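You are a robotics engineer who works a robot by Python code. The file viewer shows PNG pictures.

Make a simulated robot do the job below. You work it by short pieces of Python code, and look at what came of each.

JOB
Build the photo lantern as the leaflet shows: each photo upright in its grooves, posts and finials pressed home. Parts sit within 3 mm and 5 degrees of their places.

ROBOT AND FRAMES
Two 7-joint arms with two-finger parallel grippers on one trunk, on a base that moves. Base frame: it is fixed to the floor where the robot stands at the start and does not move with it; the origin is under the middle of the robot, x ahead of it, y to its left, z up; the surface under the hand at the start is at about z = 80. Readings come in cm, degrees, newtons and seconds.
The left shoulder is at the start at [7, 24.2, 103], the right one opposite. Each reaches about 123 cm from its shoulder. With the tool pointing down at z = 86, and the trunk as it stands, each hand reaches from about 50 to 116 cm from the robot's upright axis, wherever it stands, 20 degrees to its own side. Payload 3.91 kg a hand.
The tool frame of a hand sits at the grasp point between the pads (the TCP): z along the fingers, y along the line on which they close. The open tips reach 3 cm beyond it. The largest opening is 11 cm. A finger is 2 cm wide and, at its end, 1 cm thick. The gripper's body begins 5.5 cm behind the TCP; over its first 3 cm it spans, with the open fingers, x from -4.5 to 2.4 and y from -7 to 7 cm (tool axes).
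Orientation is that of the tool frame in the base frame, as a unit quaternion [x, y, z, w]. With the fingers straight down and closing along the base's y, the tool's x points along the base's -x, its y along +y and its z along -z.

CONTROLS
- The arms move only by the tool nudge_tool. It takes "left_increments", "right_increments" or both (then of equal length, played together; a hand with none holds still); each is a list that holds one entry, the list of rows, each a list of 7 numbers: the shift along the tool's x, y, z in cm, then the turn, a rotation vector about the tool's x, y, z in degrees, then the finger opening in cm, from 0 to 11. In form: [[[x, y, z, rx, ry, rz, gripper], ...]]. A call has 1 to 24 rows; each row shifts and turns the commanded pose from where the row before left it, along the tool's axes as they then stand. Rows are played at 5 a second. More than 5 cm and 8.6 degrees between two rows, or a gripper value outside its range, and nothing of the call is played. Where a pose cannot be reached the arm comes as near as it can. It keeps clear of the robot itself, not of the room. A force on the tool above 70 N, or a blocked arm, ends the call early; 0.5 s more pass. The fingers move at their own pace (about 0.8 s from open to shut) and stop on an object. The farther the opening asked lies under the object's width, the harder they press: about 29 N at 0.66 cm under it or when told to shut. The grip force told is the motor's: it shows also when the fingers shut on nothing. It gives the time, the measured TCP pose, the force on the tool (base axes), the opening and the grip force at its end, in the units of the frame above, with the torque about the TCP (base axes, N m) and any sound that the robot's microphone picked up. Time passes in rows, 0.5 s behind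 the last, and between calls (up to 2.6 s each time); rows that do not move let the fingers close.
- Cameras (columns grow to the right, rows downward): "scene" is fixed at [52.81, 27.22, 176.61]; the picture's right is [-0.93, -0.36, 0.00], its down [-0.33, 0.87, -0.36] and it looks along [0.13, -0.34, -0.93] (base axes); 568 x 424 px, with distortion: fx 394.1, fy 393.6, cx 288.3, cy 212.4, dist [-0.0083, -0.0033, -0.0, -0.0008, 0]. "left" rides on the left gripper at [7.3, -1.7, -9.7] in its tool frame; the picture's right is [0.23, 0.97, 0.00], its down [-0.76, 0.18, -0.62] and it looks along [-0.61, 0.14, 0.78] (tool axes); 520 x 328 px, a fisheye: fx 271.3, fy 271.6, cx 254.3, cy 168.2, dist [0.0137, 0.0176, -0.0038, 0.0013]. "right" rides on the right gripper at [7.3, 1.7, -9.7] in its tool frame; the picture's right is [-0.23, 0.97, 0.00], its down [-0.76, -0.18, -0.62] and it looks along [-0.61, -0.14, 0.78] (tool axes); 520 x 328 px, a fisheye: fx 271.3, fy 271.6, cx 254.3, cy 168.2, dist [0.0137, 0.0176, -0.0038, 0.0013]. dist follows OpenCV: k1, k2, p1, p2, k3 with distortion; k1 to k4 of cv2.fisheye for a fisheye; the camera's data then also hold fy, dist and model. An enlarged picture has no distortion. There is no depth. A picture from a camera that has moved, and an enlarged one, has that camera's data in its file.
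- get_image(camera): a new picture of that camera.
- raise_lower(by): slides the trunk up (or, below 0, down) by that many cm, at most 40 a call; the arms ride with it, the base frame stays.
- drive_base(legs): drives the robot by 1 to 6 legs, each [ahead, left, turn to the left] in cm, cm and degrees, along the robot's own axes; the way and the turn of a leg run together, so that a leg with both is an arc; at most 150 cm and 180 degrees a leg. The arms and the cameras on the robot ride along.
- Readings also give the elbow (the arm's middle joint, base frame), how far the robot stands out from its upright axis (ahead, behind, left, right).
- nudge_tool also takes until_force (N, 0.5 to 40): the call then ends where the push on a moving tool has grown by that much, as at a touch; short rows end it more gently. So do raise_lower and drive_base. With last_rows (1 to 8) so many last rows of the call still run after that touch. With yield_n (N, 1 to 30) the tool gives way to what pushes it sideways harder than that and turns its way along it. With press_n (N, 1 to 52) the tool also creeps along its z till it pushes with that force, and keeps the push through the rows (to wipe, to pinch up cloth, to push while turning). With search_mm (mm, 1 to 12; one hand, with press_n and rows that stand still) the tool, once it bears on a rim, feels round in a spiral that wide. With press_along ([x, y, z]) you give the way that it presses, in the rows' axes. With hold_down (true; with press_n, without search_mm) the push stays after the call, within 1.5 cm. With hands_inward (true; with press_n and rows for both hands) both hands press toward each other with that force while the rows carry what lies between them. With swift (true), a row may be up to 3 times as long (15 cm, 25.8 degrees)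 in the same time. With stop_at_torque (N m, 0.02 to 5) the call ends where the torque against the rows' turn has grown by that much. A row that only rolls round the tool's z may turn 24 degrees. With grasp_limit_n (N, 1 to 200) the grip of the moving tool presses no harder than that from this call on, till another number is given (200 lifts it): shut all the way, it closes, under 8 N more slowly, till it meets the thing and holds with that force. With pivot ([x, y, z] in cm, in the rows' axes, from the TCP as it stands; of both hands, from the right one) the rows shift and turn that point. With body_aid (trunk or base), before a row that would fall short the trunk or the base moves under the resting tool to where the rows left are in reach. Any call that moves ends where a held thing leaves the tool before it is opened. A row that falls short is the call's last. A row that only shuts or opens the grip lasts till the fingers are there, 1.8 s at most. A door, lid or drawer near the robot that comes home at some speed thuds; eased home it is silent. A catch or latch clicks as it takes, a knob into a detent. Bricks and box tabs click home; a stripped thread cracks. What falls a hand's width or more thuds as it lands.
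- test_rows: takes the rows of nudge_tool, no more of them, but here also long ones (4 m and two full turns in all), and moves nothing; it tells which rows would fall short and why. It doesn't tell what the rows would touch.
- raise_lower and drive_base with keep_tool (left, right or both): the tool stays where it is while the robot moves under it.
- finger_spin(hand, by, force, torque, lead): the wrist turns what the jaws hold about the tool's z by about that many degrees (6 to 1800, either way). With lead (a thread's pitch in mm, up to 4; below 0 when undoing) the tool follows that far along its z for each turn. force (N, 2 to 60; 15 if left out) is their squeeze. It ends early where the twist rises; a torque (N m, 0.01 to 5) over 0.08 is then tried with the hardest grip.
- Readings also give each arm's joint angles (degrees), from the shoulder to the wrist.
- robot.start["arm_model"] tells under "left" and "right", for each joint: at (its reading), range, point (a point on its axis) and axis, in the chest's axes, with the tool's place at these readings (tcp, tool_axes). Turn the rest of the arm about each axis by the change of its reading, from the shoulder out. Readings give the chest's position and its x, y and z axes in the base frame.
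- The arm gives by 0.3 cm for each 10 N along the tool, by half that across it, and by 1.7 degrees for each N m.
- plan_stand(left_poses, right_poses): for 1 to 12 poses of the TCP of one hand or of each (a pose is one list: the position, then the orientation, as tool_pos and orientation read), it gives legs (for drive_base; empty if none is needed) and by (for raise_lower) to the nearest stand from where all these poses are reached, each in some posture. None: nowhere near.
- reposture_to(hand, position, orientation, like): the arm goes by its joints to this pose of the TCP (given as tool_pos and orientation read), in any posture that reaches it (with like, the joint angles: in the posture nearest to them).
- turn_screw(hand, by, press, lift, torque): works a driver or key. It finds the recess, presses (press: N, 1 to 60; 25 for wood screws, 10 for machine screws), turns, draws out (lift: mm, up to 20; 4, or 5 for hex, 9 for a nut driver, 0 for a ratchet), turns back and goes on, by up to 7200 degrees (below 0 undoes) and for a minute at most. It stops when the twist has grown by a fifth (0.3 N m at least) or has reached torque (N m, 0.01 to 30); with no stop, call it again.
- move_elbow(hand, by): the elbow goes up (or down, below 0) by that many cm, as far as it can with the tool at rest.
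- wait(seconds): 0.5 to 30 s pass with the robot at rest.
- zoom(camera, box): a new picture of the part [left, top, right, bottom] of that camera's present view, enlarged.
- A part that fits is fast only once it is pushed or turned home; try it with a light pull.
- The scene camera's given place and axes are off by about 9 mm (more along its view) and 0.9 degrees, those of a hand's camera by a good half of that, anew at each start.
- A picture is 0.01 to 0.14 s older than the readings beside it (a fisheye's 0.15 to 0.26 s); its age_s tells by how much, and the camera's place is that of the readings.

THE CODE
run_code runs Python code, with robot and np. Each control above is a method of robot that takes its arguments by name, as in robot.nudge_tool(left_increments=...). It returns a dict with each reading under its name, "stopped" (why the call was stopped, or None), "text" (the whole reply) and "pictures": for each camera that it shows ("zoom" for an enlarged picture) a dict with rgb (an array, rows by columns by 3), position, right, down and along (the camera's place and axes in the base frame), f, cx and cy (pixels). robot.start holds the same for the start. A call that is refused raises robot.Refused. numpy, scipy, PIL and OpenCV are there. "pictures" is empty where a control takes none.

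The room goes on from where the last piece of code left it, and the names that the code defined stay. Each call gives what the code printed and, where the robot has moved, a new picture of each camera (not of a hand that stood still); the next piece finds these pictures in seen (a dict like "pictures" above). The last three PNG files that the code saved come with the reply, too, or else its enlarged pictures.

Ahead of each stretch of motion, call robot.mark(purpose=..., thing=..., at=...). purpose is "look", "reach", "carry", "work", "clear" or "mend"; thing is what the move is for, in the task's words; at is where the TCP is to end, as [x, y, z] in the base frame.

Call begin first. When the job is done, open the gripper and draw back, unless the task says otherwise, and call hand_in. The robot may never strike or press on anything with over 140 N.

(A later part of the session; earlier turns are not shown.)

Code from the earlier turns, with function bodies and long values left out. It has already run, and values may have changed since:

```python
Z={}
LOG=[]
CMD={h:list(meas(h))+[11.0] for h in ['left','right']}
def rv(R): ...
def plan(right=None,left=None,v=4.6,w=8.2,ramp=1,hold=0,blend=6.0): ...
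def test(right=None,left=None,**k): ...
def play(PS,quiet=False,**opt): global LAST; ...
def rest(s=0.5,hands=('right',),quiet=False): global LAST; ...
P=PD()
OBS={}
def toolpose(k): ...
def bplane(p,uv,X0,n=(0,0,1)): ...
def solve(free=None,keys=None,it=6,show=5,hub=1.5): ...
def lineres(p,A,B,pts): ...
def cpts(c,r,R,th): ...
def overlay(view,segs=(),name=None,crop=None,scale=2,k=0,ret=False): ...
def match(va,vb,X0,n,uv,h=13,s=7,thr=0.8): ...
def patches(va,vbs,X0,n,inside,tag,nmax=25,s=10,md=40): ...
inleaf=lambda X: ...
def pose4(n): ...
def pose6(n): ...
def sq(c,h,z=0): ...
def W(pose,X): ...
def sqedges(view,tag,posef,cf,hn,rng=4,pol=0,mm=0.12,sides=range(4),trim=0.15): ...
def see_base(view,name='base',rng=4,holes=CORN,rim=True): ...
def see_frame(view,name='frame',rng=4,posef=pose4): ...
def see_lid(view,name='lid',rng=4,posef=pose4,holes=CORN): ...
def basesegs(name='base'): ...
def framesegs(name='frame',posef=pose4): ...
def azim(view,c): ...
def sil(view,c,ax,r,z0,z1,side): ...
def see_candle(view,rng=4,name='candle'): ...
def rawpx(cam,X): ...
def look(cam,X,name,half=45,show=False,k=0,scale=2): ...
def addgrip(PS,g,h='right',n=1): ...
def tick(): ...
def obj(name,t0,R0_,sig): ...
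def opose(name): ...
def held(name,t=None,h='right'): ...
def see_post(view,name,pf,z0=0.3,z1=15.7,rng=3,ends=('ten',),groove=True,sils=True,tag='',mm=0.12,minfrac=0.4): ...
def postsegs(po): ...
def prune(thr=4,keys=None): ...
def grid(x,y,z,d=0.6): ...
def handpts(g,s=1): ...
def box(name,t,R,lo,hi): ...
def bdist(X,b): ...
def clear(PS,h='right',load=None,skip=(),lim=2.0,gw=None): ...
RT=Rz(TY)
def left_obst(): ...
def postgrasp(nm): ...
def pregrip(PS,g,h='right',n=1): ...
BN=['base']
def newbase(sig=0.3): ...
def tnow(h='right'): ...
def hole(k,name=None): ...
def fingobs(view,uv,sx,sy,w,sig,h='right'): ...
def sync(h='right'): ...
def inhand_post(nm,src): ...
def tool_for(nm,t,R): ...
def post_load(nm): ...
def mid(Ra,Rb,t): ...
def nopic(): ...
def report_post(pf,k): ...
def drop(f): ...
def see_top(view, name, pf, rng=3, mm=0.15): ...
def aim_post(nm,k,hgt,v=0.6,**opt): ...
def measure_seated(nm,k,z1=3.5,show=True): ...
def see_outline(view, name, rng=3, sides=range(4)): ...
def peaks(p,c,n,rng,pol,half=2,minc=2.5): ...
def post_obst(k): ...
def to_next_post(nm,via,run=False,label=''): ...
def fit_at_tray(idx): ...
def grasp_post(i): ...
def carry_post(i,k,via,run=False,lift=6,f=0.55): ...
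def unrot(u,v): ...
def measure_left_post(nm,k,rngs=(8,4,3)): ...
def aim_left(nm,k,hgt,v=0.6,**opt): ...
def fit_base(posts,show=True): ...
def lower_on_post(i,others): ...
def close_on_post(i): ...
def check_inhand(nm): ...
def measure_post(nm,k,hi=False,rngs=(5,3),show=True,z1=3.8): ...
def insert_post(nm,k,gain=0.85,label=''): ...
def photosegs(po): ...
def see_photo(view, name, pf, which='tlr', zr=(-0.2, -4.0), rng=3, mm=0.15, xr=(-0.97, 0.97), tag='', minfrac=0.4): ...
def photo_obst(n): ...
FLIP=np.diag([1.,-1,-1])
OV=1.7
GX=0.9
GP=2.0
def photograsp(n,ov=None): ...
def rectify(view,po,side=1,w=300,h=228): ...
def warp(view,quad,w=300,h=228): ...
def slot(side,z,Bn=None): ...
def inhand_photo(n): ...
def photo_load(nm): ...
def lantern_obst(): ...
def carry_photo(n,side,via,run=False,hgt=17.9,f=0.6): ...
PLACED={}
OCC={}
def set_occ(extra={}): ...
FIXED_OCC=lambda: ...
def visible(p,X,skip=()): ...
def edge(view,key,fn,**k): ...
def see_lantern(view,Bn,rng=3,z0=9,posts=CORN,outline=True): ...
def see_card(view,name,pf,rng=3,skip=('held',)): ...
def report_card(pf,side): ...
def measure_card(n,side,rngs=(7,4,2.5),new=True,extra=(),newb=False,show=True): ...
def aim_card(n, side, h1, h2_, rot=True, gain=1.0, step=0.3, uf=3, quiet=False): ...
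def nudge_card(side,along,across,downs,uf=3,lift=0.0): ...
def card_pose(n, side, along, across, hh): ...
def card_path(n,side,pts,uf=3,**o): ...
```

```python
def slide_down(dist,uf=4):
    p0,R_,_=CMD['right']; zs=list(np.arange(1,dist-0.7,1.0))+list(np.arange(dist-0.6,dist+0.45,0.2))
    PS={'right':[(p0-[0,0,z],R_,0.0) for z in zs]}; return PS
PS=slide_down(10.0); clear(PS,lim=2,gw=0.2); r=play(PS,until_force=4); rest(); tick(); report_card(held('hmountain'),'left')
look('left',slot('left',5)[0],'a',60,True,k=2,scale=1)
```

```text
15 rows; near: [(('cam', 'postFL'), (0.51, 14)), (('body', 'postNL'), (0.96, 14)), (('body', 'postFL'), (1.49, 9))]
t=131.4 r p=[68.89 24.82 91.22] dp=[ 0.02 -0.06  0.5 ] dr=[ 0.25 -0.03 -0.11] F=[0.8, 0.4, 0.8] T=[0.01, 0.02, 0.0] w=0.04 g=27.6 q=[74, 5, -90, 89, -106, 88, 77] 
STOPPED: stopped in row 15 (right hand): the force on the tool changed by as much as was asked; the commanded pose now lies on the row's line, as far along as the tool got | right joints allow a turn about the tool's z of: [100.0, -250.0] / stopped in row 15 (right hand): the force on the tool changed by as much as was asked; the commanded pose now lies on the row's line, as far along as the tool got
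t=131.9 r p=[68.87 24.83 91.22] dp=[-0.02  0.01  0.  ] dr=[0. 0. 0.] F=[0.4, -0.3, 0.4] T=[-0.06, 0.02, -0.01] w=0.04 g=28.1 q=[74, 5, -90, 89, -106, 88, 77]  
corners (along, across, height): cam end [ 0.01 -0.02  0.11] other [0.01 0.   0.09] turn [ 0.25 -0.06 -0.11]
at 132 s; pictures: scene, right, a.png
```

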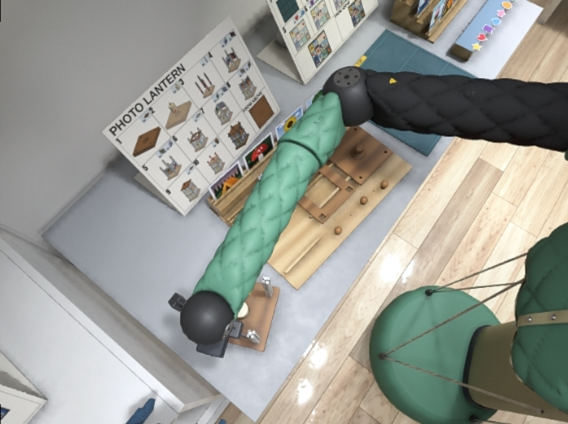

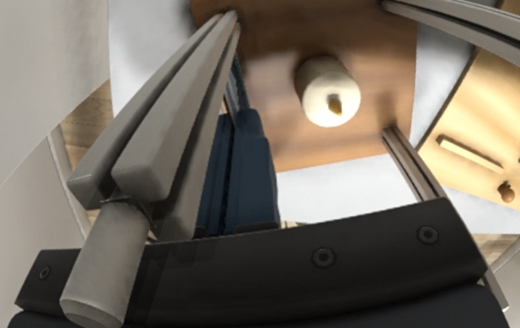

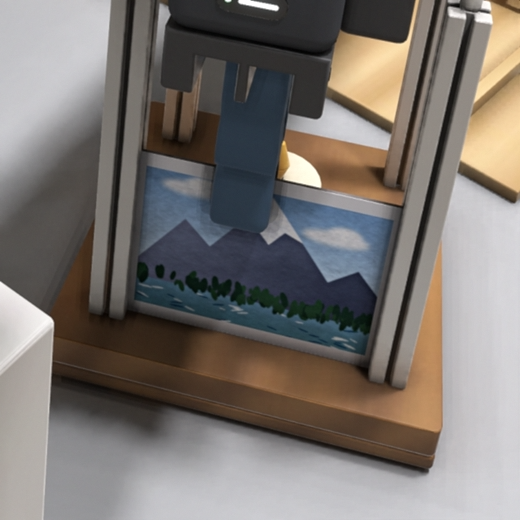

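```python
def placed(n,side,z):
    PLACED[n]=(side,z+P['phh'][0]); box('in_'+n,*slot(side,z+P['phh'][0]),[-5.05,-.07,-7.57],[5.05,.07,0])
def to_photo(n,via,run=False,top=105.0,prev=''):
    sync(); p0,Ra=CMD['right'][:2]; pg_,Rg=photograsp(n)
    wp=[(np.r_[p0[:2],top+1.5],Ra,GP,2.5),(np.array(via,float),mid(Ra,Rg,0.55),GP,7),(pg_-Rg[:,2]*8,Rg,GP,3),(pg_-Rg[:,2]*3.0,Rg,GP)]
    PS=pregrip(plan(right=wp,ramp=2,hold=2),GP)
    if not run: clear(PS,lim=2); test(right=wp); return
    robot.mark(purpose='clear',thing=prev,at=wp[0][0].tolist()); play({'right':PS['right'][:1]},quiet=True)
    robot.mark(purpose='reach',thing=n+' photo',at=pg_.tolist()); play({'right':PS['right'][1:]}); rest(quiet=True); tick()
t,R=opose('tent'); box('rail2',[t[0],t[1],0],RT,[-1.9,-38,80],[0.2,6,87.4]); box('step2',[t[0],t[1],0],RT,[-3.8,-38,80],[1.5,6,85.8])
placed('mountain','left',0); to_photo('mushroom',[75,2,107]); nopic()
```

```text
19 rows; near: [(('cam', 'postFL'), (0.49, 0)), (('finger', 'in_mountain'), (0.87, 0)), (('body', 'postNL'), (0.94, 0)), (('body', 'postFL'), (1.51, 0)), (('finger', 'mushroom'), (1.52, 18)), (('finger', 'candle'), (1.87, 0))]
15 rows: every row is in reach
at 132 s; pictures: scene
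```

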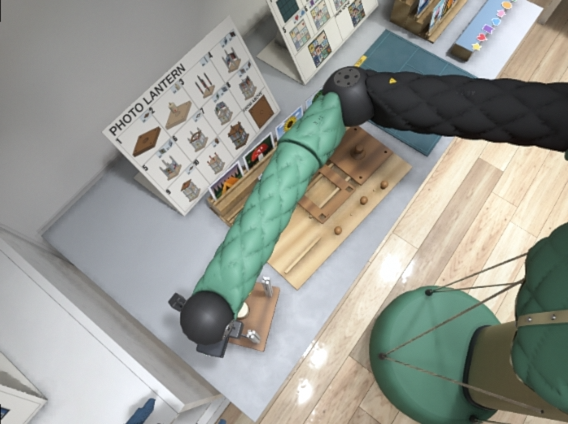

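```python
def photograsp(n,ov=None):
    t,R=opose(n); return t+R@np.array([GX,0.1,3-(ov or OV)]),R@FLIP
def to_photo(n,via,run=False,top=105.0,prev='',rise=True):
    sync(); p0,Ra=CMD['right'][:2]; pg_,Rg=photograsp(n)
    wp=[(np.r_[p0[:2],top+1.5],Ra,GP,2.5),(np.array(via,float),mid(Ra,Rg,0.55),GP,7),(pg_-Rg[:,2]*9,Rg,GP,3),(pg_,Rg,GP)]
    PS=pregrip(plan(right=wp,ramp=3,hold=2),GP)
    if not run: clear(PS,lim=1.5); test(right=wp); return
    robot.mark(purpose='clear',thing=prev,at=wp[0][0].tolist()); play({'right':PS['right'][:1]},quiet=True)
    robot.mark(purpose='reach',thing=n+' photo',at=pg_.tolist()); play({'right':PS['right'][1:]}); rest(quiet=True); tick()
def check_at_photo(n,show=True):
    T=len(LOG); t,R=opose(n); v='R%d_ph'%T; look('right',t+R[:,0]*3,v,70); OCC.clear()
    for rng in [8,4]:
        c=see_photo(v,n,lambda:opose(n),'tl',zr=(-.2,-4),xr=(0.45,0.97),rng=rng); solve(free=[tnow()],keys=[k for k in OBS if k[0]==v],show=None)
    Tp,Rt=toolpose(tnow()); print(c,'photo in tool',Rt.T@(t-Tp),rv(Rt.T@R@FLIP)); drop(lambda k:k[0]==v)
    if show: overlay(v,photosegs(opose(n)),name='ov',scale=1)
def fit_lantern():
    T=len(LOG); Bn=newbase(0.2); c0=pose4(Bn)[0]; vs=['S%d_lan'%T,'L%d_lan'%T,'L%d_lanb'%T]
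    look('scene',c0+[0,0,8],vs[0],60); look('left',c0+[0,0,13],vs[1],70); look('left',c0,vs[2],55)
    for rng in [6,3]:
        set_occ(); c=[see_lantern(v,Bn,rng) for v in vs]; solve(free=[Bn,tnow('left')],keys=[k for k in OBS if k[0] in vs or k==('link',Bn)],show=None)
    print(c,'base',P[Bn]); lantern_obst()
to_photo('mushroom',[75,2,107],True,prev='mountain photo'); fit_lantern(); check_at_photo('mushroom')
```

```text
t=136.5 r p=[ 79.88 -17.52  94.42] dp=[-0.14 -0.12 -0.04] dr=[ 0.02  0.13 -0.16] F=[-0.6, 0.6, 1.5] T=[-0.01, 0.02, 0.01] w=2.01 g=0.1 q=[74, 41, -82, 95, -95, 90, -14]  | right joints allow a turn about the tool's z of: [190.0, -150.0]
[16, 26, 11] base [68.7  19.36 82.2   7.01]
Traceback (most recent call last):
  File "code87", line 23, in <module>
    to_photo('mushroom',[75,2,107],True,prev='mountain photo'); fit_lantern(); check_at_photo('mushroom')
                                                                               ~~~~~~~~~~~~~~^^^^^^^^^^^^
  File "code87", line 14, in check_at_photo
    c=see_photo(v,n,lambda:opose(n),'tl',zr=(-.2,-4),xr=(0.45,0.97),rng=rng); solve(free=[tnow()],keys=[k for k in OBS if k[0]==v],show=None)
                                                                              ~~~~~^^^^^^^^^^^^^^^^^^^^^^^^^^^^^^^^^^^^^^^^^^^^^^^^^^^^^^^^^^
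  File "code20", line 80, in solve
    if abs(dx).max()<5e-4: break
       ~~~~~~~~~~~^^
ValueError: zero-size array to reduction operation maximum which has no identity
at 137 s; pictures: scene, right, 393_zoom.png, 394_zoom.png, 395_zoom.png
```

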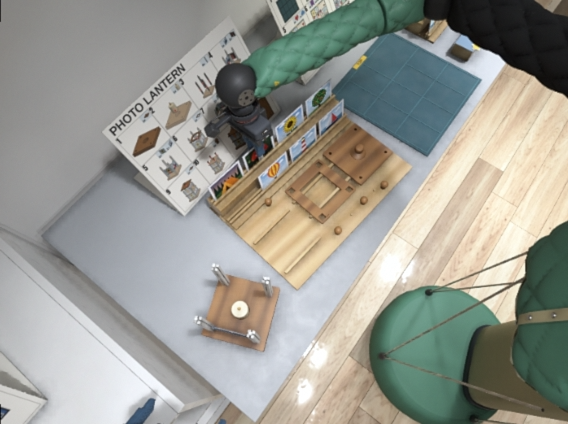

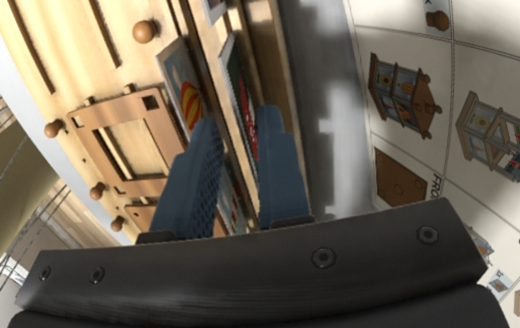

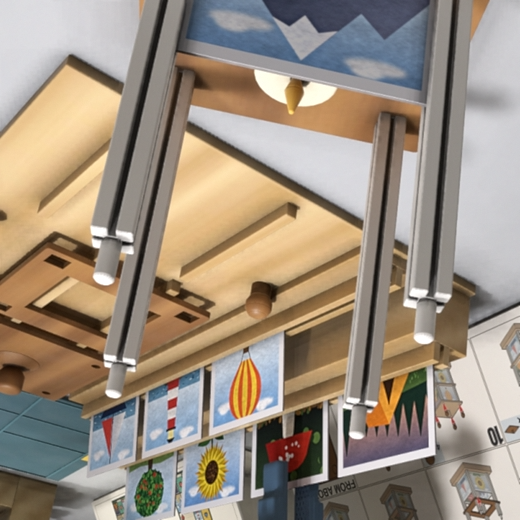

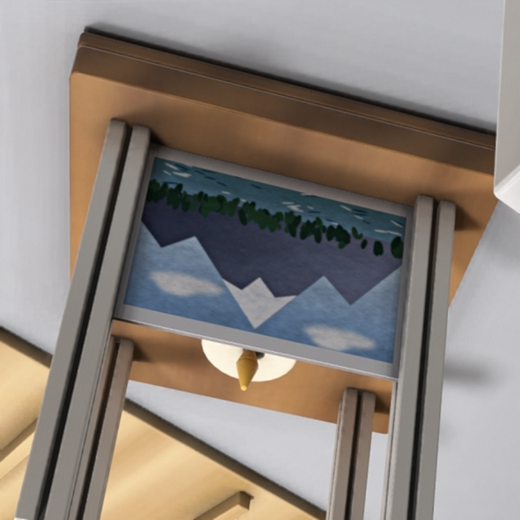

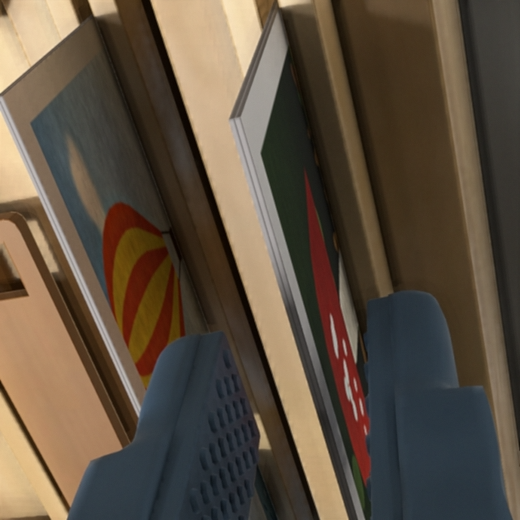

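```python
T=len(LOG); Tp,Rt=toolpose(tnow()); print('corner in tool',Rt.T@(bplane(Z['R%d_ph'%T],(230,118),Tp+Rt[:,2]*1.3,Rt[:,2])-Tp))
def close_on_photo(n):
    p,R,_=CMD['right']; r=play({'right':[(p,R,0.0)]}); tick(); inhand_photo(n)
def carry_photo(n,side,via,run=False,hgt=16.35,off=-0.7,f=0.6):
    nm='h'+n; sync(); p0,Ra=CMD['right'][:2]; ph,Rh=card_pose(n,side,0,off,hgt)
    wp=[(p0-Ra[:,2]*7,Ra,0.0,3),(np.array(via,float),mid(Ra,Rh,f),0.0,7),(ph+[0,0,5],Rh,0.0,2.2),(ph,Rh,0.0)]
    PS=plan(right=wp,ramp=3,hold=2)
    if not run: clear(PS,load=photo_load(nm),gw=0.2,skip=('rail1','rail2','step2')); test(right=wp); return
    robot.mark(purpose='carry',thing=n+' photo',at=card_pose(n,side,0,0,0 if len(PLACED)<4 else 8)[0].tolist()); play(PS); rest(1.0,quiet=True)
def post_obst(k):
    box('post'+k,hole(k),pose4(BN[-1])[1],[-.7,-.7,0],[.7,.7,15.8]); box('pin'+k,hole(k),pose4(BN[-1])[1],[-.33,-.33,15.8],[.33,.33,17.3])
lantern_obst(); close_on_photo('mushroom'); carry_photo('mushroom','back',[79,3,112],hgt=16.5,off=-0.8); nopic()
```

```text
corner in tool [4.24 0.24 1.3 ]
t=138.0 r p=[ 79.94 -17.53  94.48] dp=[-0.08 -0.13  0.02] dr=[-0.29 -0.23 -0.05] F=[2.4, -0.6, -0.4] T=[-0.1, -0.23, 0.02] w=0.01 g=28.2 q=[74, 41, -82, 95, -95, 90, -14]  | right joints allow a turn about the tool's z of: [190.0, -150.0]
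in hand [-0.74  0.    1.32] [ 1. -0. -0.]
17 rows; near: [(('load', 'pinFL'), (0.4, 14)), (('load', 'pinFR'), (0.4, 14)), (('load', 'postFL'), (0.7, 14)), (('load', 'postFR'), (0.7, 14)), (('load', 'tent'), (0.84, 2)), (('load', 'sunflower'), (1.2, 0))]
13 rows: every row is in reach
at 138 s; pictures: scene, right
```

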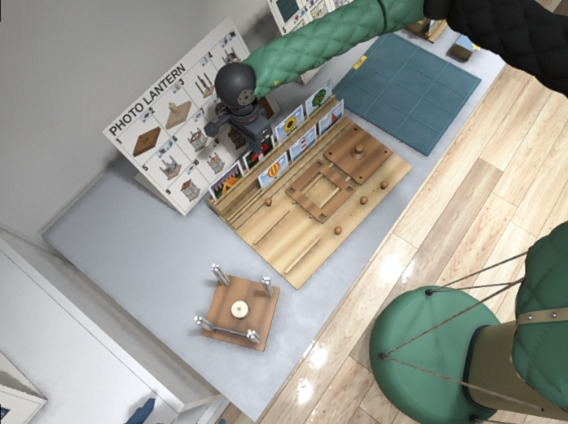

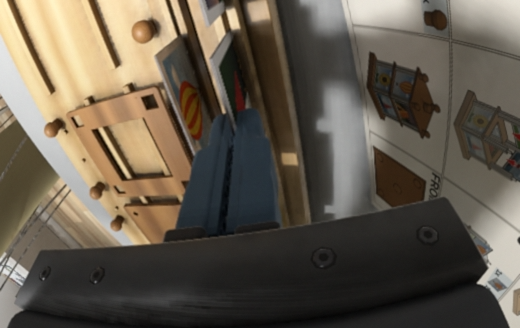

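```python
def photograsp(n,ov=None):
    t,R=opose(n); return t+R@np.array([GX+0.05,0.0,3-(ov or OV)]),R@FLIP
def carry_photo(n,side,via,run=False,hgt=16.5,off=-0.8,f=0.6):
    nm='h'+n; sync(); p0,Ra=CMD['right'][:2]; ph,Rh=card_pose(n,side,0,off,hgt)
    wp=[(p0-Ra[:,2]*10.5,Ra,0.0,3),(np.array(via,float),mid(Ra,Rh,f),0.0,7),(ph+[0,0,5],Rh,0.0,2.2),(ph,Rh,0.0)]
    PS=plan(right=wp,ramp=3,hold=2)
    if not run: clear(PS,load=photo_load(nm),gw=0.2,skip=('rail1','rail2','step2')); test(right=wp); return
    robot.mark(purpose='carry',thing=n+' photo',at=card_pose(n,side,0,0,0 if len(PLACED)<4 else 8)[0].tolist()); play(PS); rest(1.0,quiet=True)
carry_photo('mushroom','back',[80,3,111],True); Cn=measure_card('mushroom','back',rngs=(14,8,4,2.5),newb=True)
```

```text
t=141.6 r p=[ 74.93  21.14 107.89] dp=[0.14 0.28 0.31] dr=[ 0.16  0.18 -0.04] F=[0.1, -1.2, 1.0] T=[-0.03, -0.01, 0.02] w=0.03 g=27.7 q=[84, 8, -83, 87, -96, 96, -18]  | right joints allow a turn about the tool's z of: [190.0, -150.0]
[(12, 10), (12, 6), (8, 8), (7, 7), (18, 0), (5, 4), (13, 0)] hand [-0.07  0.   -0.01  0.02  0.14 -0.04] base [68.69 19.36 82.2   7.  ] worst [(2.2, ('R86_w', 'fixpinFL')), (3.1, ('R86_ph', 'hmushroomibb')), (5.8, ('L86_ph', 'hmushroomr'))]
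corners (along, across, height): cam end [ 0.09 -1.08 16.81] other [ 0.09 -1.08 16.75] turn [ 0.18 -0.34  0.01]
at 143 s; pictures: scene, right, ov.png
```

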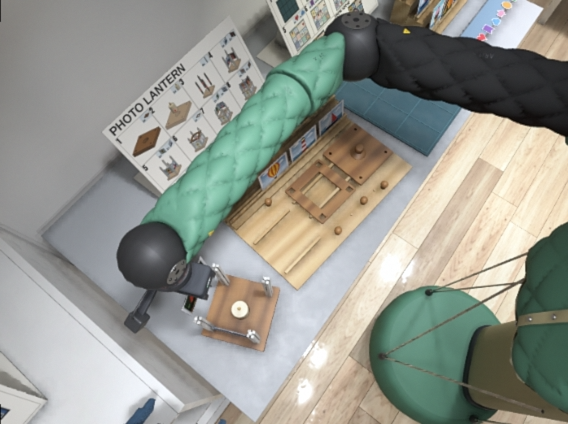

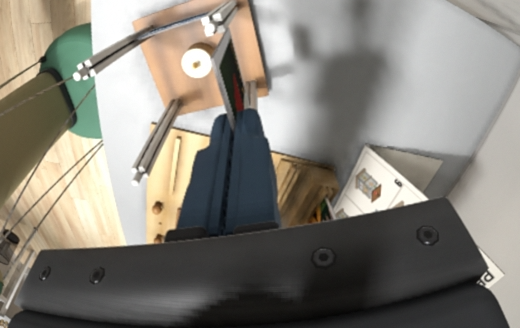

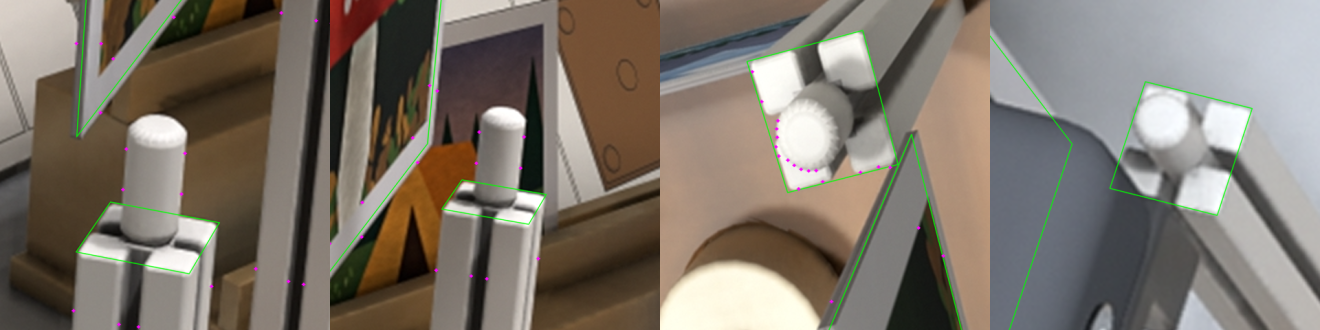

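```python
def slide_in(n,side,sgn=-1):
    r=card_path(n,side,[(0,0.75*sgn,16.45),(0,0.5*sgn,16.2),(0,0.3*sgn,16.15),(0,0.15*sgn,16.15),(0,0.02*sgn,16.15)],uf=4)
    return measure_card(n,side,rngs=(7,4,2.5),newb=True)
Cn=slide_in('mushroom','back')
```

```text
t=144.1 r p=[ 74.05  20.77 107.  ] dp=[ 0.05 -0.07 -0.22] dr=[-0.19  0.19  0.1 ] F=[-0.4, 1.1, 0.7] T=[0.04, -0.02, 0.03] w=0.03 g=28.5 q=[84, 8, -84, 89, -97, 95, -17]  | right joints allow a turn about the tool's z of: [190.0, -150.0]
[(15, 10), (10, 8), (7, 10), (7, 7), (17, 0), (4, 4), (12, 0)] hand [-0.05  0.01 -0.04 -0.03  0.12 -0.02] base [68.7  19.36 82.2   7.  ] worst [(1.8, ('S88_b', 'fixNRT1-1-1')), (2.3, ('S88_b', 'base10out31')), (3.4, ('R88_w', 'fixpinFL'))]
corners (along, across, height): cam end [-0.02  0.03 15.89] other [-0.02  0.03 15.91] turn [0.08 0.15 0.02]
at 145 s; pictures: scene, right, ov.png
```

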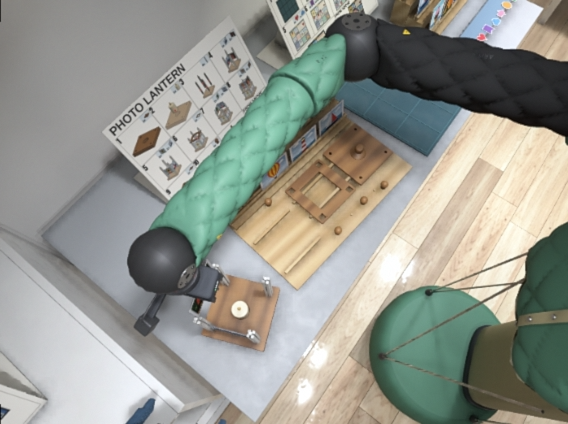

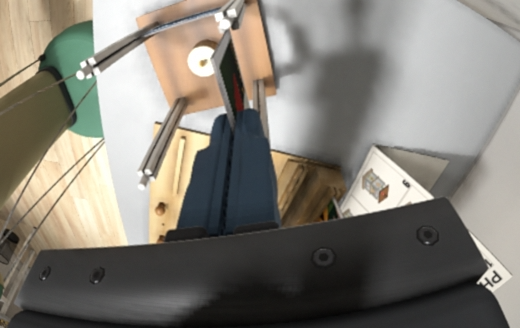

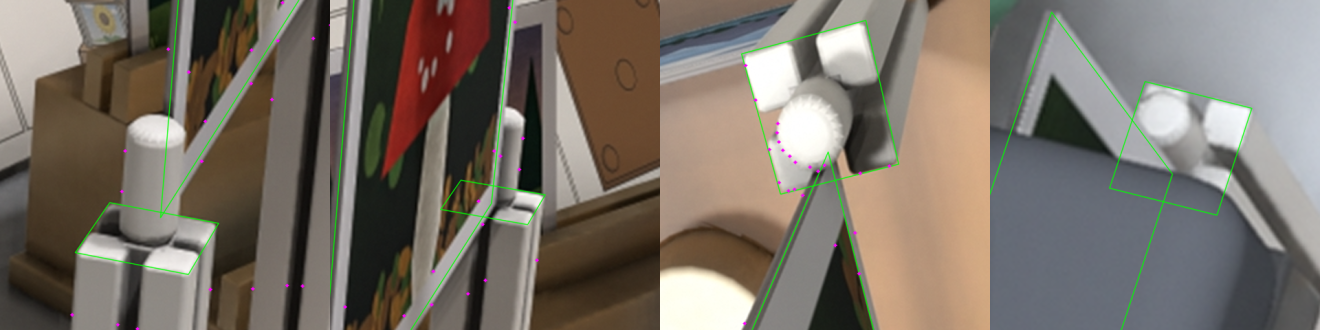

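```python
def slide_home(n,side,zend=0.0):
    robot.mark(purpose='work',thing=n+' photo',at=card_pose(n,side,0,0,zend)[0].tolist())
    t,R=held('h'+n)(); h0=t[2]-P['phh'][0]-slot(side,0)[0][2]
    top=list(np.arange(h0-0.1,15.5,-0.17))+[15.2,14.6]; n_=24-len(top)-4
    hs=top+list(np.linspace(14.6,zend+0.7,min(n_,int(np.ceil((13.9-zend)/0.5)))+1)[1:])+[zend+0.4,zend+0.15,zend-0.1,zend-0.4]
    sync(); PS={'right':[(*card_pose(n,side,0,0,h),0.0) for h in hs]}; clear(PS,lim=1,gw=0.2)
    r=play(PS,until_force=4); rest(); tick(); Cn=report_card(held('h'+n),side)
    look('left',slot(side,zend+5)[0],'a',60,True,k=2,scale=1); return Cn
Cn=slide_home('mushroom','back')
```

```text
24 rows; near: [(('cam', 'pinFL'), (0.88, 23)), (('body', 'postFR'), (0.95, 19))]
t=152.5 r p=[73.76 20.71 91.12] dp=[-0.22 -0.1   0.48] dr=[-0.21  0.14  0.08] F=[0.5, 0.5, -0.5] T=[0.0, -0.04, 0.05] w=0.03 g=27.8 q=[76, 8, -90, 86, -104, 87, -18] 
STOPPED: stopped in row 24 (right hand): the force on the tool changed by as much as was asked; the commanded pose now lies on the row's line, as far along as the tool got | right joints allow a turn about the tool's z of: [210.0, -150.0] / stopped in row 24 (right hand): the force on the tool changed by as much as was asked; the commanded pose now lies on the row's line, as far along as the tool got
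t=153.0 r p=[73.76 20.69 91.13] dp=[ 0.   -0.02  0.01] dr=[0. 0. 0.] F=[0.5, 0.8, 0.7] T=[-0.03, 0.02, 0.0] w=0.03 g=28.0 q=[76, 8, -90, 86, -104, 87, -18]  
corners (along, across, height): cam end [-0.12  0.26  0.08] other [-0.12  0.25  0.11] turn [0.17 0.19 0.08]
at 153 s; pictures: scene, right, a.png
```

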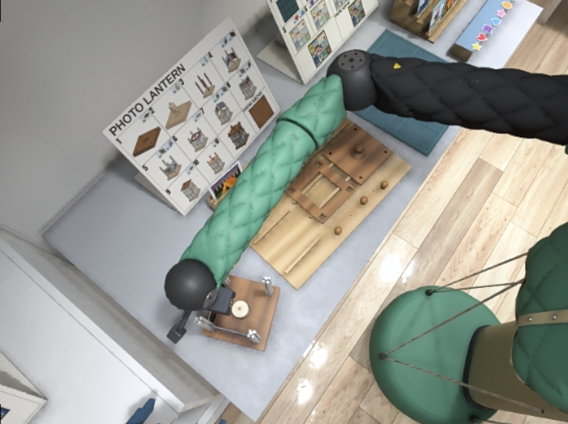

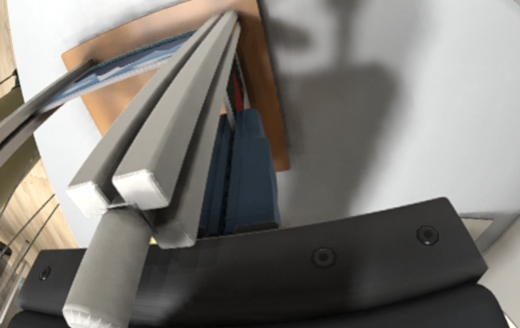

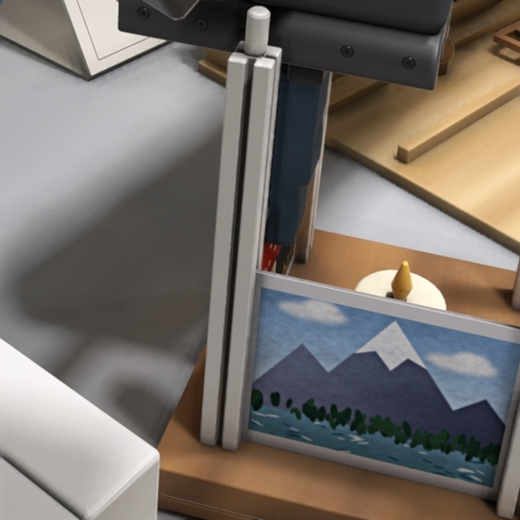

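```python
def check_at_photo(n,show=False):
    T=len(LOG); t,R=opose(n); v='R%d_ph'%T; look('right',t+R[:,0]*3,v,70); OCC.clear()
    Tp,Rt=toolpose(tnow()); print('photo in tool (by reading)',Rt.T@(t-Tp),rv(Rt.T@R@FLIP))
    overlay(v,photosegs(opose(n)),name='ov',scale=1) if show else nopic()
placed('mushroom','back',0); to_photo('sunflower',[76,-3,107])
to_photo('sunflower',[76,-3,107],True,prev='mushroom photo'); fit_lantern(); check_at_photo('sunflower',True)
```

```text
22 rows; near: [(('finger', 'in_mushroom'), (0.68, 1)), (('cam', 'pinFL'), (0.81, 0)), (('finger', 'sunflower'), (0.87, 18)), (('body', 'postFR'), (0.88, 1)), (('body', 'pinFR'), (1.25, 2)), (('cam', 'postFL'), (1.45, 0))]
17 rows: every row is in reach
t=158.2 r p=[ 75.72 -28.06  94.21] dp=[-0.09 -0.15 -0.27] dr=[ 0.33 -0.16  0.02] F=[-0.7, 0.1, -0.1] T=[0.0, -0.02, 0.03] w=2.03 g=0.1 q=[72, 52, -82, 101, -94, 88, -19]  | right joints allow a turn about the tool's z of: [190.0, -150.0]
[16, 27, 12] base [68.61 19.27 82.2   7.06]
photo in tool (by reading) [-0.78 -0.02  1.02] [ 0.02 -0.36  0.07]
at 159 s; pictures: scene, right, ov.png
```

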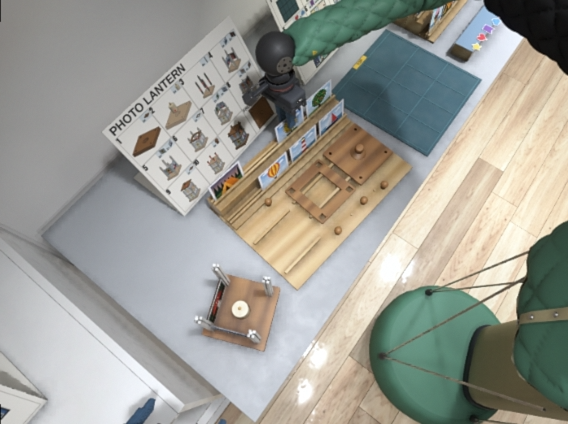

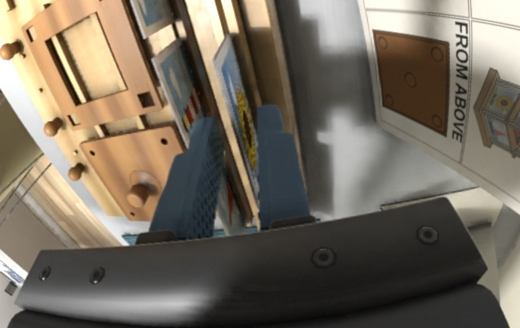

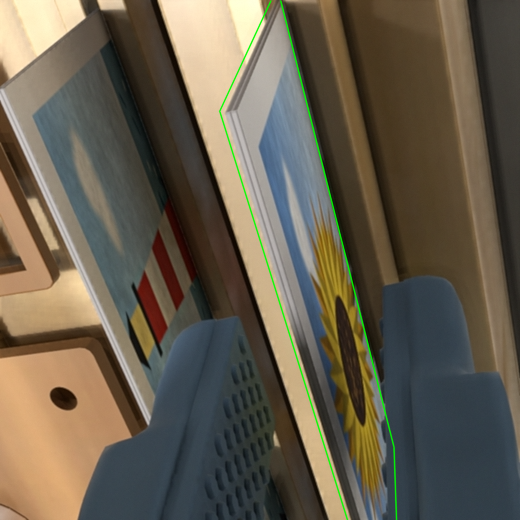

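```python
close_on_photo('sunflower'); carry_photo('sunflower','front',[68,-2,112],off=0.8,hgt=16.6)
```

```text
t=159.5 r p=[ 75.75 -27.92  94.14] dp=[-0.06 -0.01 -0.34] dr=[ 0.08 -0.19  0.04] F=[0.5, -1.3, -0.1] T=[-0.05, -0.16, -0.07] w=0.01 g=28.4 q=[72, 52, -82, 101, -94, 88, -19]  | right joints allow a turn about the tool's z of: [190.0, -150.0]
in hand [-0.92  0.    0.95] [1. 0. 0.]
20 rows; near: [(('load', 'pinNL'), (0.4, 17)), (('load', 'pinNR'), (0.4, 17)), (('load', 'postNL'), (0.8, 17)), (('load', 'postNR'), (0.8, 17)), (('load', 'tree'), (1.17, 2))]
16 rows: every row is in reach
at 160 s; pictures: scene, right
```

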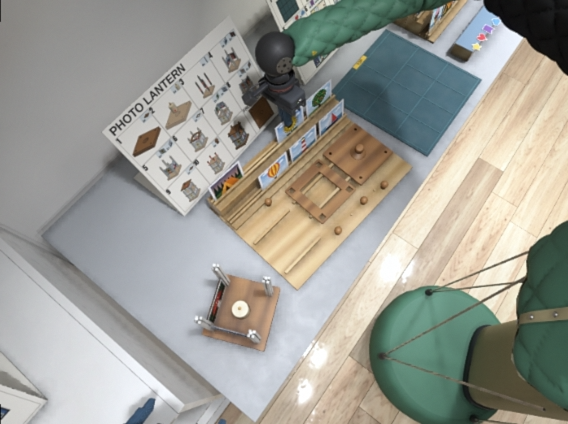

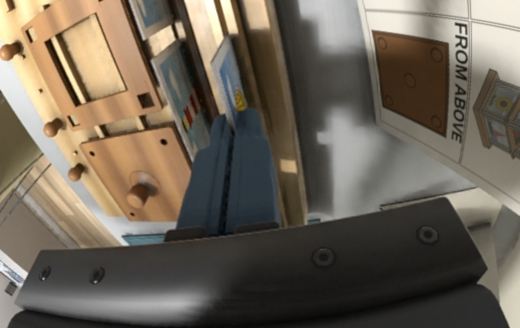

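```python
carry_photo('sunflower','front',[68,-2,112],True,off=0.95,hgt=16.6); Cn=measure_card('sunflower','front',rngs=(14,8,4,2.5),newb=True)
```

```text
t=163.8 r p=[ 62.47  19.43 107.62] dp=[0.3  0.03 0.3 ] dr=[ 0.5   0.18 -0.33] F=[0.5, 0.3, -0.2] T=[0.01, 0.0, -0.02] w=0.01 g=28.5 q=[84, 11, -84, 105, -95, 95, -4]  | right joints allow a turn about the tool's z of: [180.0, -160.0]
[(14, 10), (12, 6), (8, 10), (8, 6), (18, 0), (3, 3), (7, 0)] hand [ 0.02 -0.    0.09 -0.16 -0.06 -0.02] base [68.63 19.26 82.2   7.1 ] worst [(2.5, ('L97_ph', 'hsunflowerir')), (2.6, ('S97', 'hsunflowerl')), (4.1, ('R97_w', 'fixpinNL'))]
corners (along, across, height): cam end [ 0.08  0.66 16.81] other [ 0.08  0.73 16.75] turn [-0.01 -0.36 -0.37]
at 165 s; pictures: scene, right, ov.png
```

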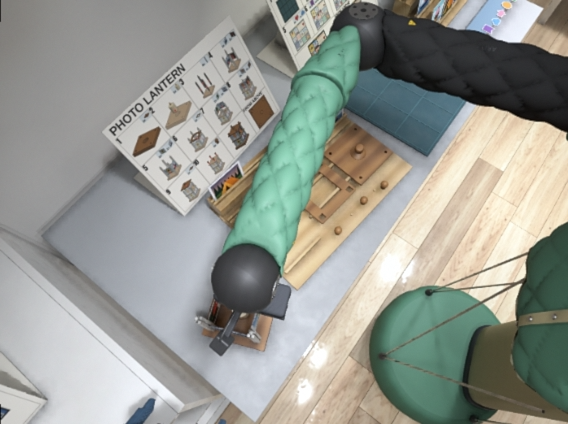

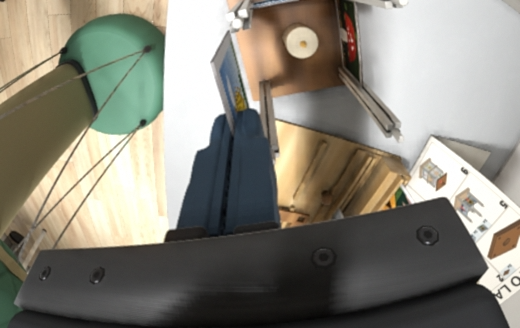

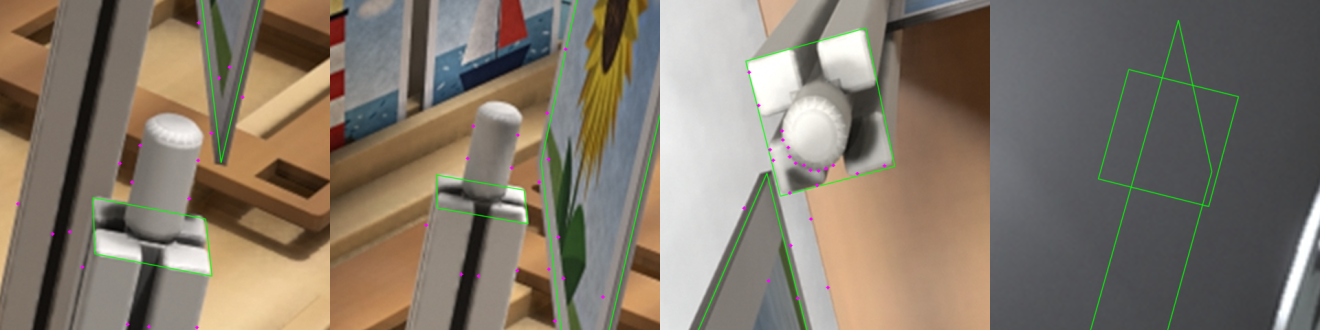

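```python
def slide_in(n,side,Cn):
    a0=Cn[:,1].mean(); sgn=np.sign(a0); h0=Cn[:,2].mean()
    pts=[(0,max(0.5,abs(a0)*0.75)*sgn,(h0+16.3)/2),(0,0.42*sgn,16.3),(0,0.27*sgn,16.28),(0,0.14*sgn,16.28),(0,0.03*sgn,16.28)]
    r=card_path(n,side,pts,uf=4)
    return measure_card(n,side,rngs=(7,4,2.5),newb=True)
Cn=slide_in('sunflower','front',Cn)
```

```text
t=166.0 r p=[ 62.91  19.41 107.08] dp=[-0.2  -0.06 -0.01] dr=[-0.27 -0.11  0.13] F=[0.4, -0.1, -1.2] T=[0.04, 0.06, 0.01] w=0.01 g=28.1 q=[83, 11, -85, 104, -96, 95, -5]  | right joints allow a turn about the tool's z of: [180.0, -160.0]
[(13, 10), (11, 6), (7, 10), (6, 6), (15, 0), (3, 3), (7, 0)] hand [ 0.03 -0.    0.09 -0.1  -0.09  0.05] base [68.64 19.26 82.2   7.14] worst [(2.3, ('L99_ph', 'fixNLs1-1')), (2.5, ('L99_a', 'fixNLs1-1')), (3.3, ('R99_w', 'fixpinNL'))]
corners (along, across, height): cam end [-0.03  0.21 16.16] other [-0.03  0.21 16.2 ] turn [-0.01  0.2   0.02]
at 167 s; pictures: scene, right, ov.png
```

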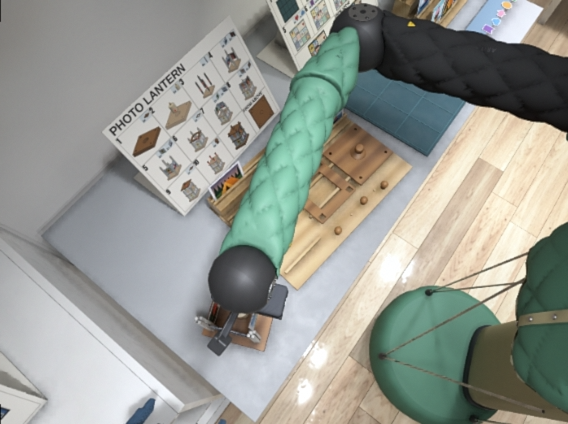

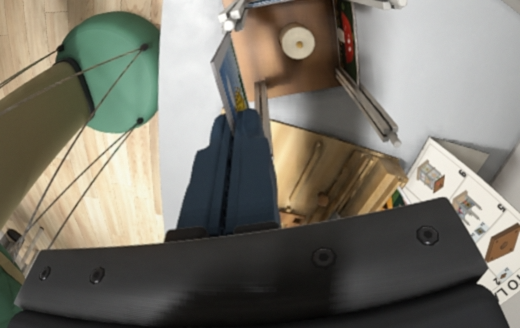

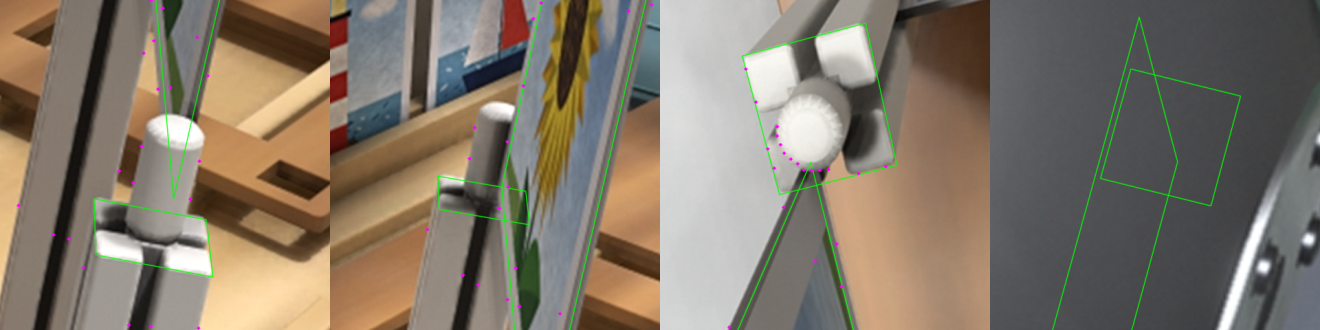

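```python
def slide_home(n,side,zend=0.0):
    robot.mark(purpose='work',thing=n+' photo',at=card_pose(n,side,0,0,zend)[0].tolist())
    t,R=held('h'+n)(); st,sR=slot(side,0); h0=t[2]-P['phh'][0]-st[2]; off=abs((t-R[:,2]*P['phh'][0]-st)@sR[:,1])
    top=([h0,h0] if off>0.06 else [])+list(np.arange(h0-0.1,15.5,-0.17))+[15.2,14.6]; n_=24-len(top)-4
    hs=top+list(np.linspace(14.6,zend+0.7,min(n_,int(np.ceil((13.9-zend)/0.5)))+1)[1:])+[zend+0.4,zend+0.15,zend-0.1,zend-0.4]
    sync(); PS={'right':[(*card_pose(n,side,0,0,h),0.0) for h in hs]}; clear(PS,lim=1,gw=0.2)
    r=play(PS,until_force=4); rest(); tick(); Cn=report_card(held('h'+n),side)
    look('left',slot(side,zend+5)[0],'a',60,True,k=2,scale=1); return Cn
Cn=slide_home('sunflower','front')
```

```text
24 rows; near: [(('cam', 'pinNL'), (0.87, 20)), (('cam', 'postNL'), (0.89, 23)), (('body', 'postNR'), (0.97, 23))]
t=175.0 r p=[63.14 19.77 90.87] dp=[-0.01  0.3   0.46] dr=[-0.3  -0.05  0.02] F=[0.1, 0.4, 1.1] T=[0.03, 0.0, -0.03] w=0.01 g=28.2 q=[75, 11, -93, 100, -106, 87, -7] 
STOPPED: stopped in row 24 (right hand): the force on the tool changed by as much as was asked; the commanded pose now lies on the row's line, as far along as the tool got | right joints allow a turn about the tool's z of: [190.0, -160.0] / stopped in row 24 (right hand): the force on the tool changed by as much as was asked; the commanded pose now lies on the row's line, as far along as the tool got
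t=175.5 r p=[63.14 19.77 90.89] dp=[0.   0.   0.02] dr=[0. 0. 0.] F=[-0.6, -0.9, -0.4] T=[0.0, -0.01, -0.01] w=0.01 g=27.9 q=[75, 11, -93, 100, -106, 87, -7]  
corners (along, across, height): cam end [ 0.25 -0.03  0.06] other [ 0.26 -0.04  0.11] turn [-0.01  0.3   0.02]
at 176 s; pictures: scene, right, a.png
```

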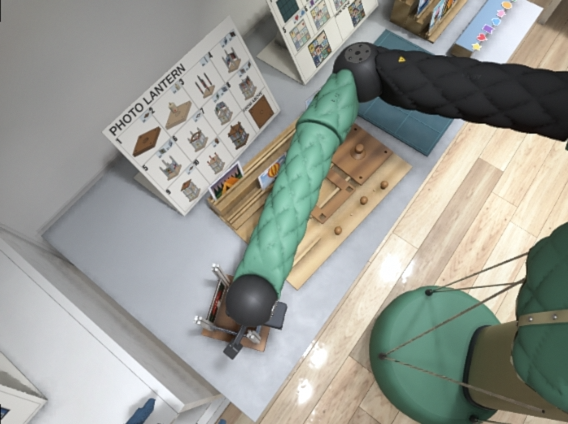

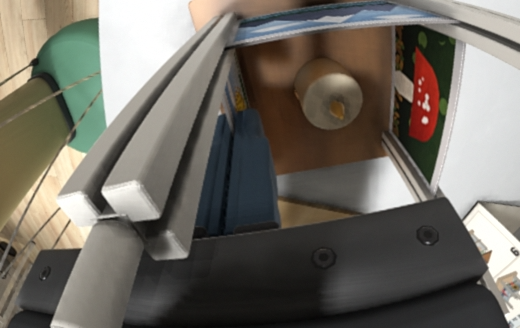

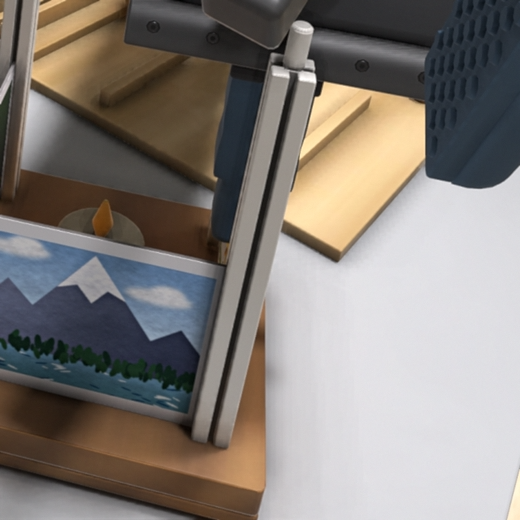

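```python
placed('sunflower','front',0); to_photo('boat',[64,-10,107])
to_photo('boat',[64,-10,107],True,prev='sunflower photo'); fit_lantern(); check_at_photo('boat',True)
```

```text
24 rows; near: [(('finger', 'in_sunflower'), (0.89, 0)), (('finger', 'boat'), (0.91, 23)), (('body', 'postNL'), (1.15, 0)), (('cam', 'pinNL'), (1.22, 1)), (('body', 'postNR'), (1.3, 1)), (('finger', 'rail2'), (1.33, 21)), (('finger', 'step2'), (1.38, 21)), (('cam', 'postNL'), (1.46, 0))]
19 rows: every row is in reach
t=181.0 r p=[ 67.14 -36.89  90.04] dp=[ 0.26 -0.32 -0.45] dr=[ 0.08  0.03 -0.09] F=[0.3, 0.1, 0.0] T=[-0.04, 0.01, -0.04] w=2.05 g=0.0 q=[69, 64, -85, 110, -96, 83, -22]  | right joints allow a turn about the tool's z of: [190.0, -150.0]
[16, 26, 12] base [68.66 19.36 82.2   6.89]
photo in tool (by reading) [-0.75 -0.44  0.92] [-0.06 -0.07 -0.08]
at 181 s; pictures: scene, right, ov.png
```

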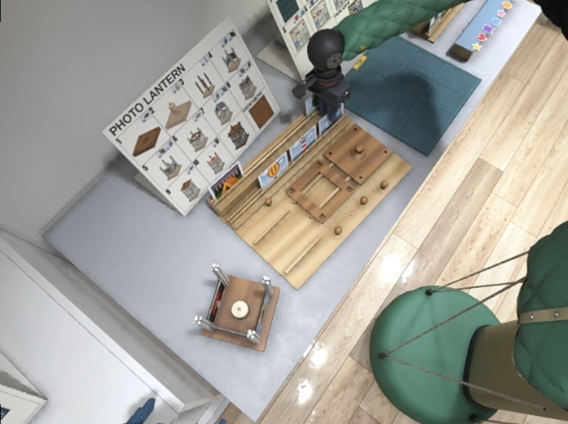

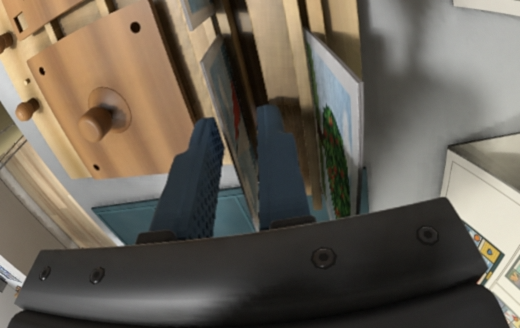

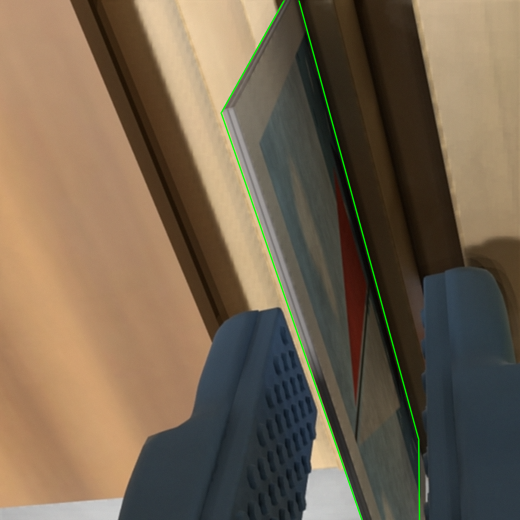

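```python
def close_on_photo(n,bias=0.05):
    sync(); p,R,_=CMD['right']; t_=R.T@(opose(n)[0]-p); L=[]
    if abs(t_[1]+bias)>0.17:
        p=p+R@np.array([t_[0]+GX,t_[1]+bias,t_[2]-(3-OV)]); L=[(p,R,GP)]
    r=play({'right':L+[(p,R,0.0)]}); tick(); inhand_photo(n)
close_on_photo('boat'); carry_photo('boat','right',[70,-8,111],off=-0.95,hgt=16.6)
```

```text
t=182.9 r p=[ 66.99 -36.61  90.56] dp=[0.09 0.02 0.08] dr=[-0.28 -0.2   0.11] F=[0.4, -0.9, 0.1] T=[-0.07, -0.12, 0.02] w=0.05 g=28.1 q=[69, 64, -84, 110, -96, 84, -22]  | right joints allow a turn about the tool's z of: [190.0, -150.0]
in hand [-0.95  0.    1.39] [ 1. -0. -0.]
20 rows; near: [(('load', 'pinNR'), (0.55, 17)), (('load', 'pinFR'), (0.55, 17)), (('load', 'postFR'), (0.82, 17)), (('load', 'postNR'), (0.82, 17)), (('load', 'lighthouse'), (0.97, 3)), (('load', 'tray'), (1.19, 0))]
16 rows: every row is in reach
at 183 s; pictures: scene, right
```

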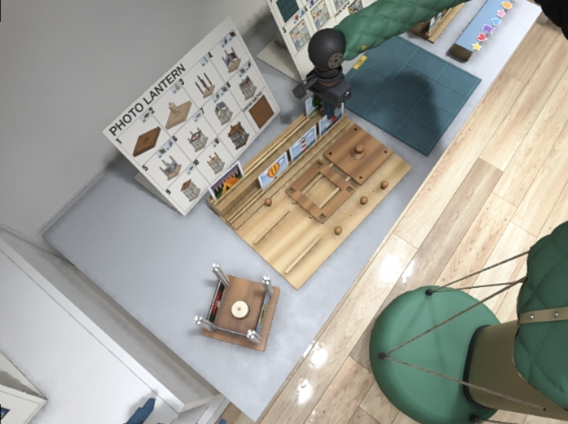

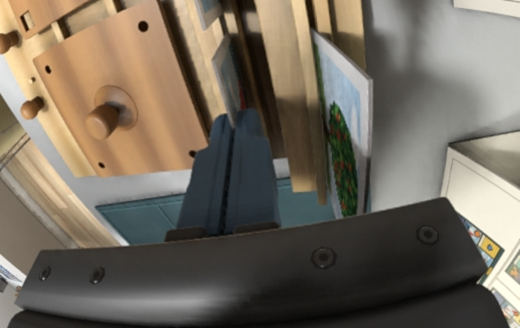

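```python
def carry_photo(n,side,via,run=False,hgt=16.6,off=-0.95,f=0.6):
    nm='h'+n; sync(); p0,Ra=CMD['right'][:2]; ph,Rh=card_pose(n,side,0,off,hgt)
    wp=[(p0-Ra[:,2]*12.5,Ra,0.0,3.5),(np.array(via,float),mid(Ra,Rh,f),0.0,7),(ph+[0,0,5],Rh,0.0,2.2),(ph,Rh,0.0)]
    PS=plan(right=wp,ramp=3,hold=2)
    if not run: clear(PS,load=photo_load(nm),gw=0.2,skip=('rail1','rail2','step2')); test(right=wp); return
    robot.mark(purpose='carry',thing=n+' photo',at=card_pose(n,side,0,0,0 if len(PLACED)<4 else 8)[0].tolist()); play(PS); rest(1.0,quiet=True)
carry_photo('boat','right',[70,-8,111],True); Cn=measure_card('boat','right',rngs=(14,8,4,2.5),newb=True)
```

```text
t=187.8 r p=[ 70.01  12.97 108.2 ] dp=[-0.36 -0.17  0.44] dr=[0.58 0.02 0.1 ] F=[-1.1, 0.3, 0.8] T=[0.01, -0.03, -0.01] w=0.05 g=28.9 q=[84, 17, -84, 101, -95, 95, 76]  | right joints allow a turn about the tool's z of: [100.0, -240.0]
[(20, 8), (8, 4), (8, 6), (5, 6), (15, 0), (7, 6), (14, 0)] hand [ 0.05  0.01 -0.02  0.11 -0.14 -0.03] base [68.66 19.36 82.2   6.91] worst [(2.0, ('R108_ph', 'hboatiba')), (2.1, ('L108_ph', 'hboatr')), (3.1, ('R108_ph', 'hboatab'))]
corners (along, across, height): cam end [-0.36 -1.01 17.1 ] other [-0.36 -1.04 17.13] turn [0.62 0.14 0.16]
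at 189 s; pictures: scene, right, ov.png
```

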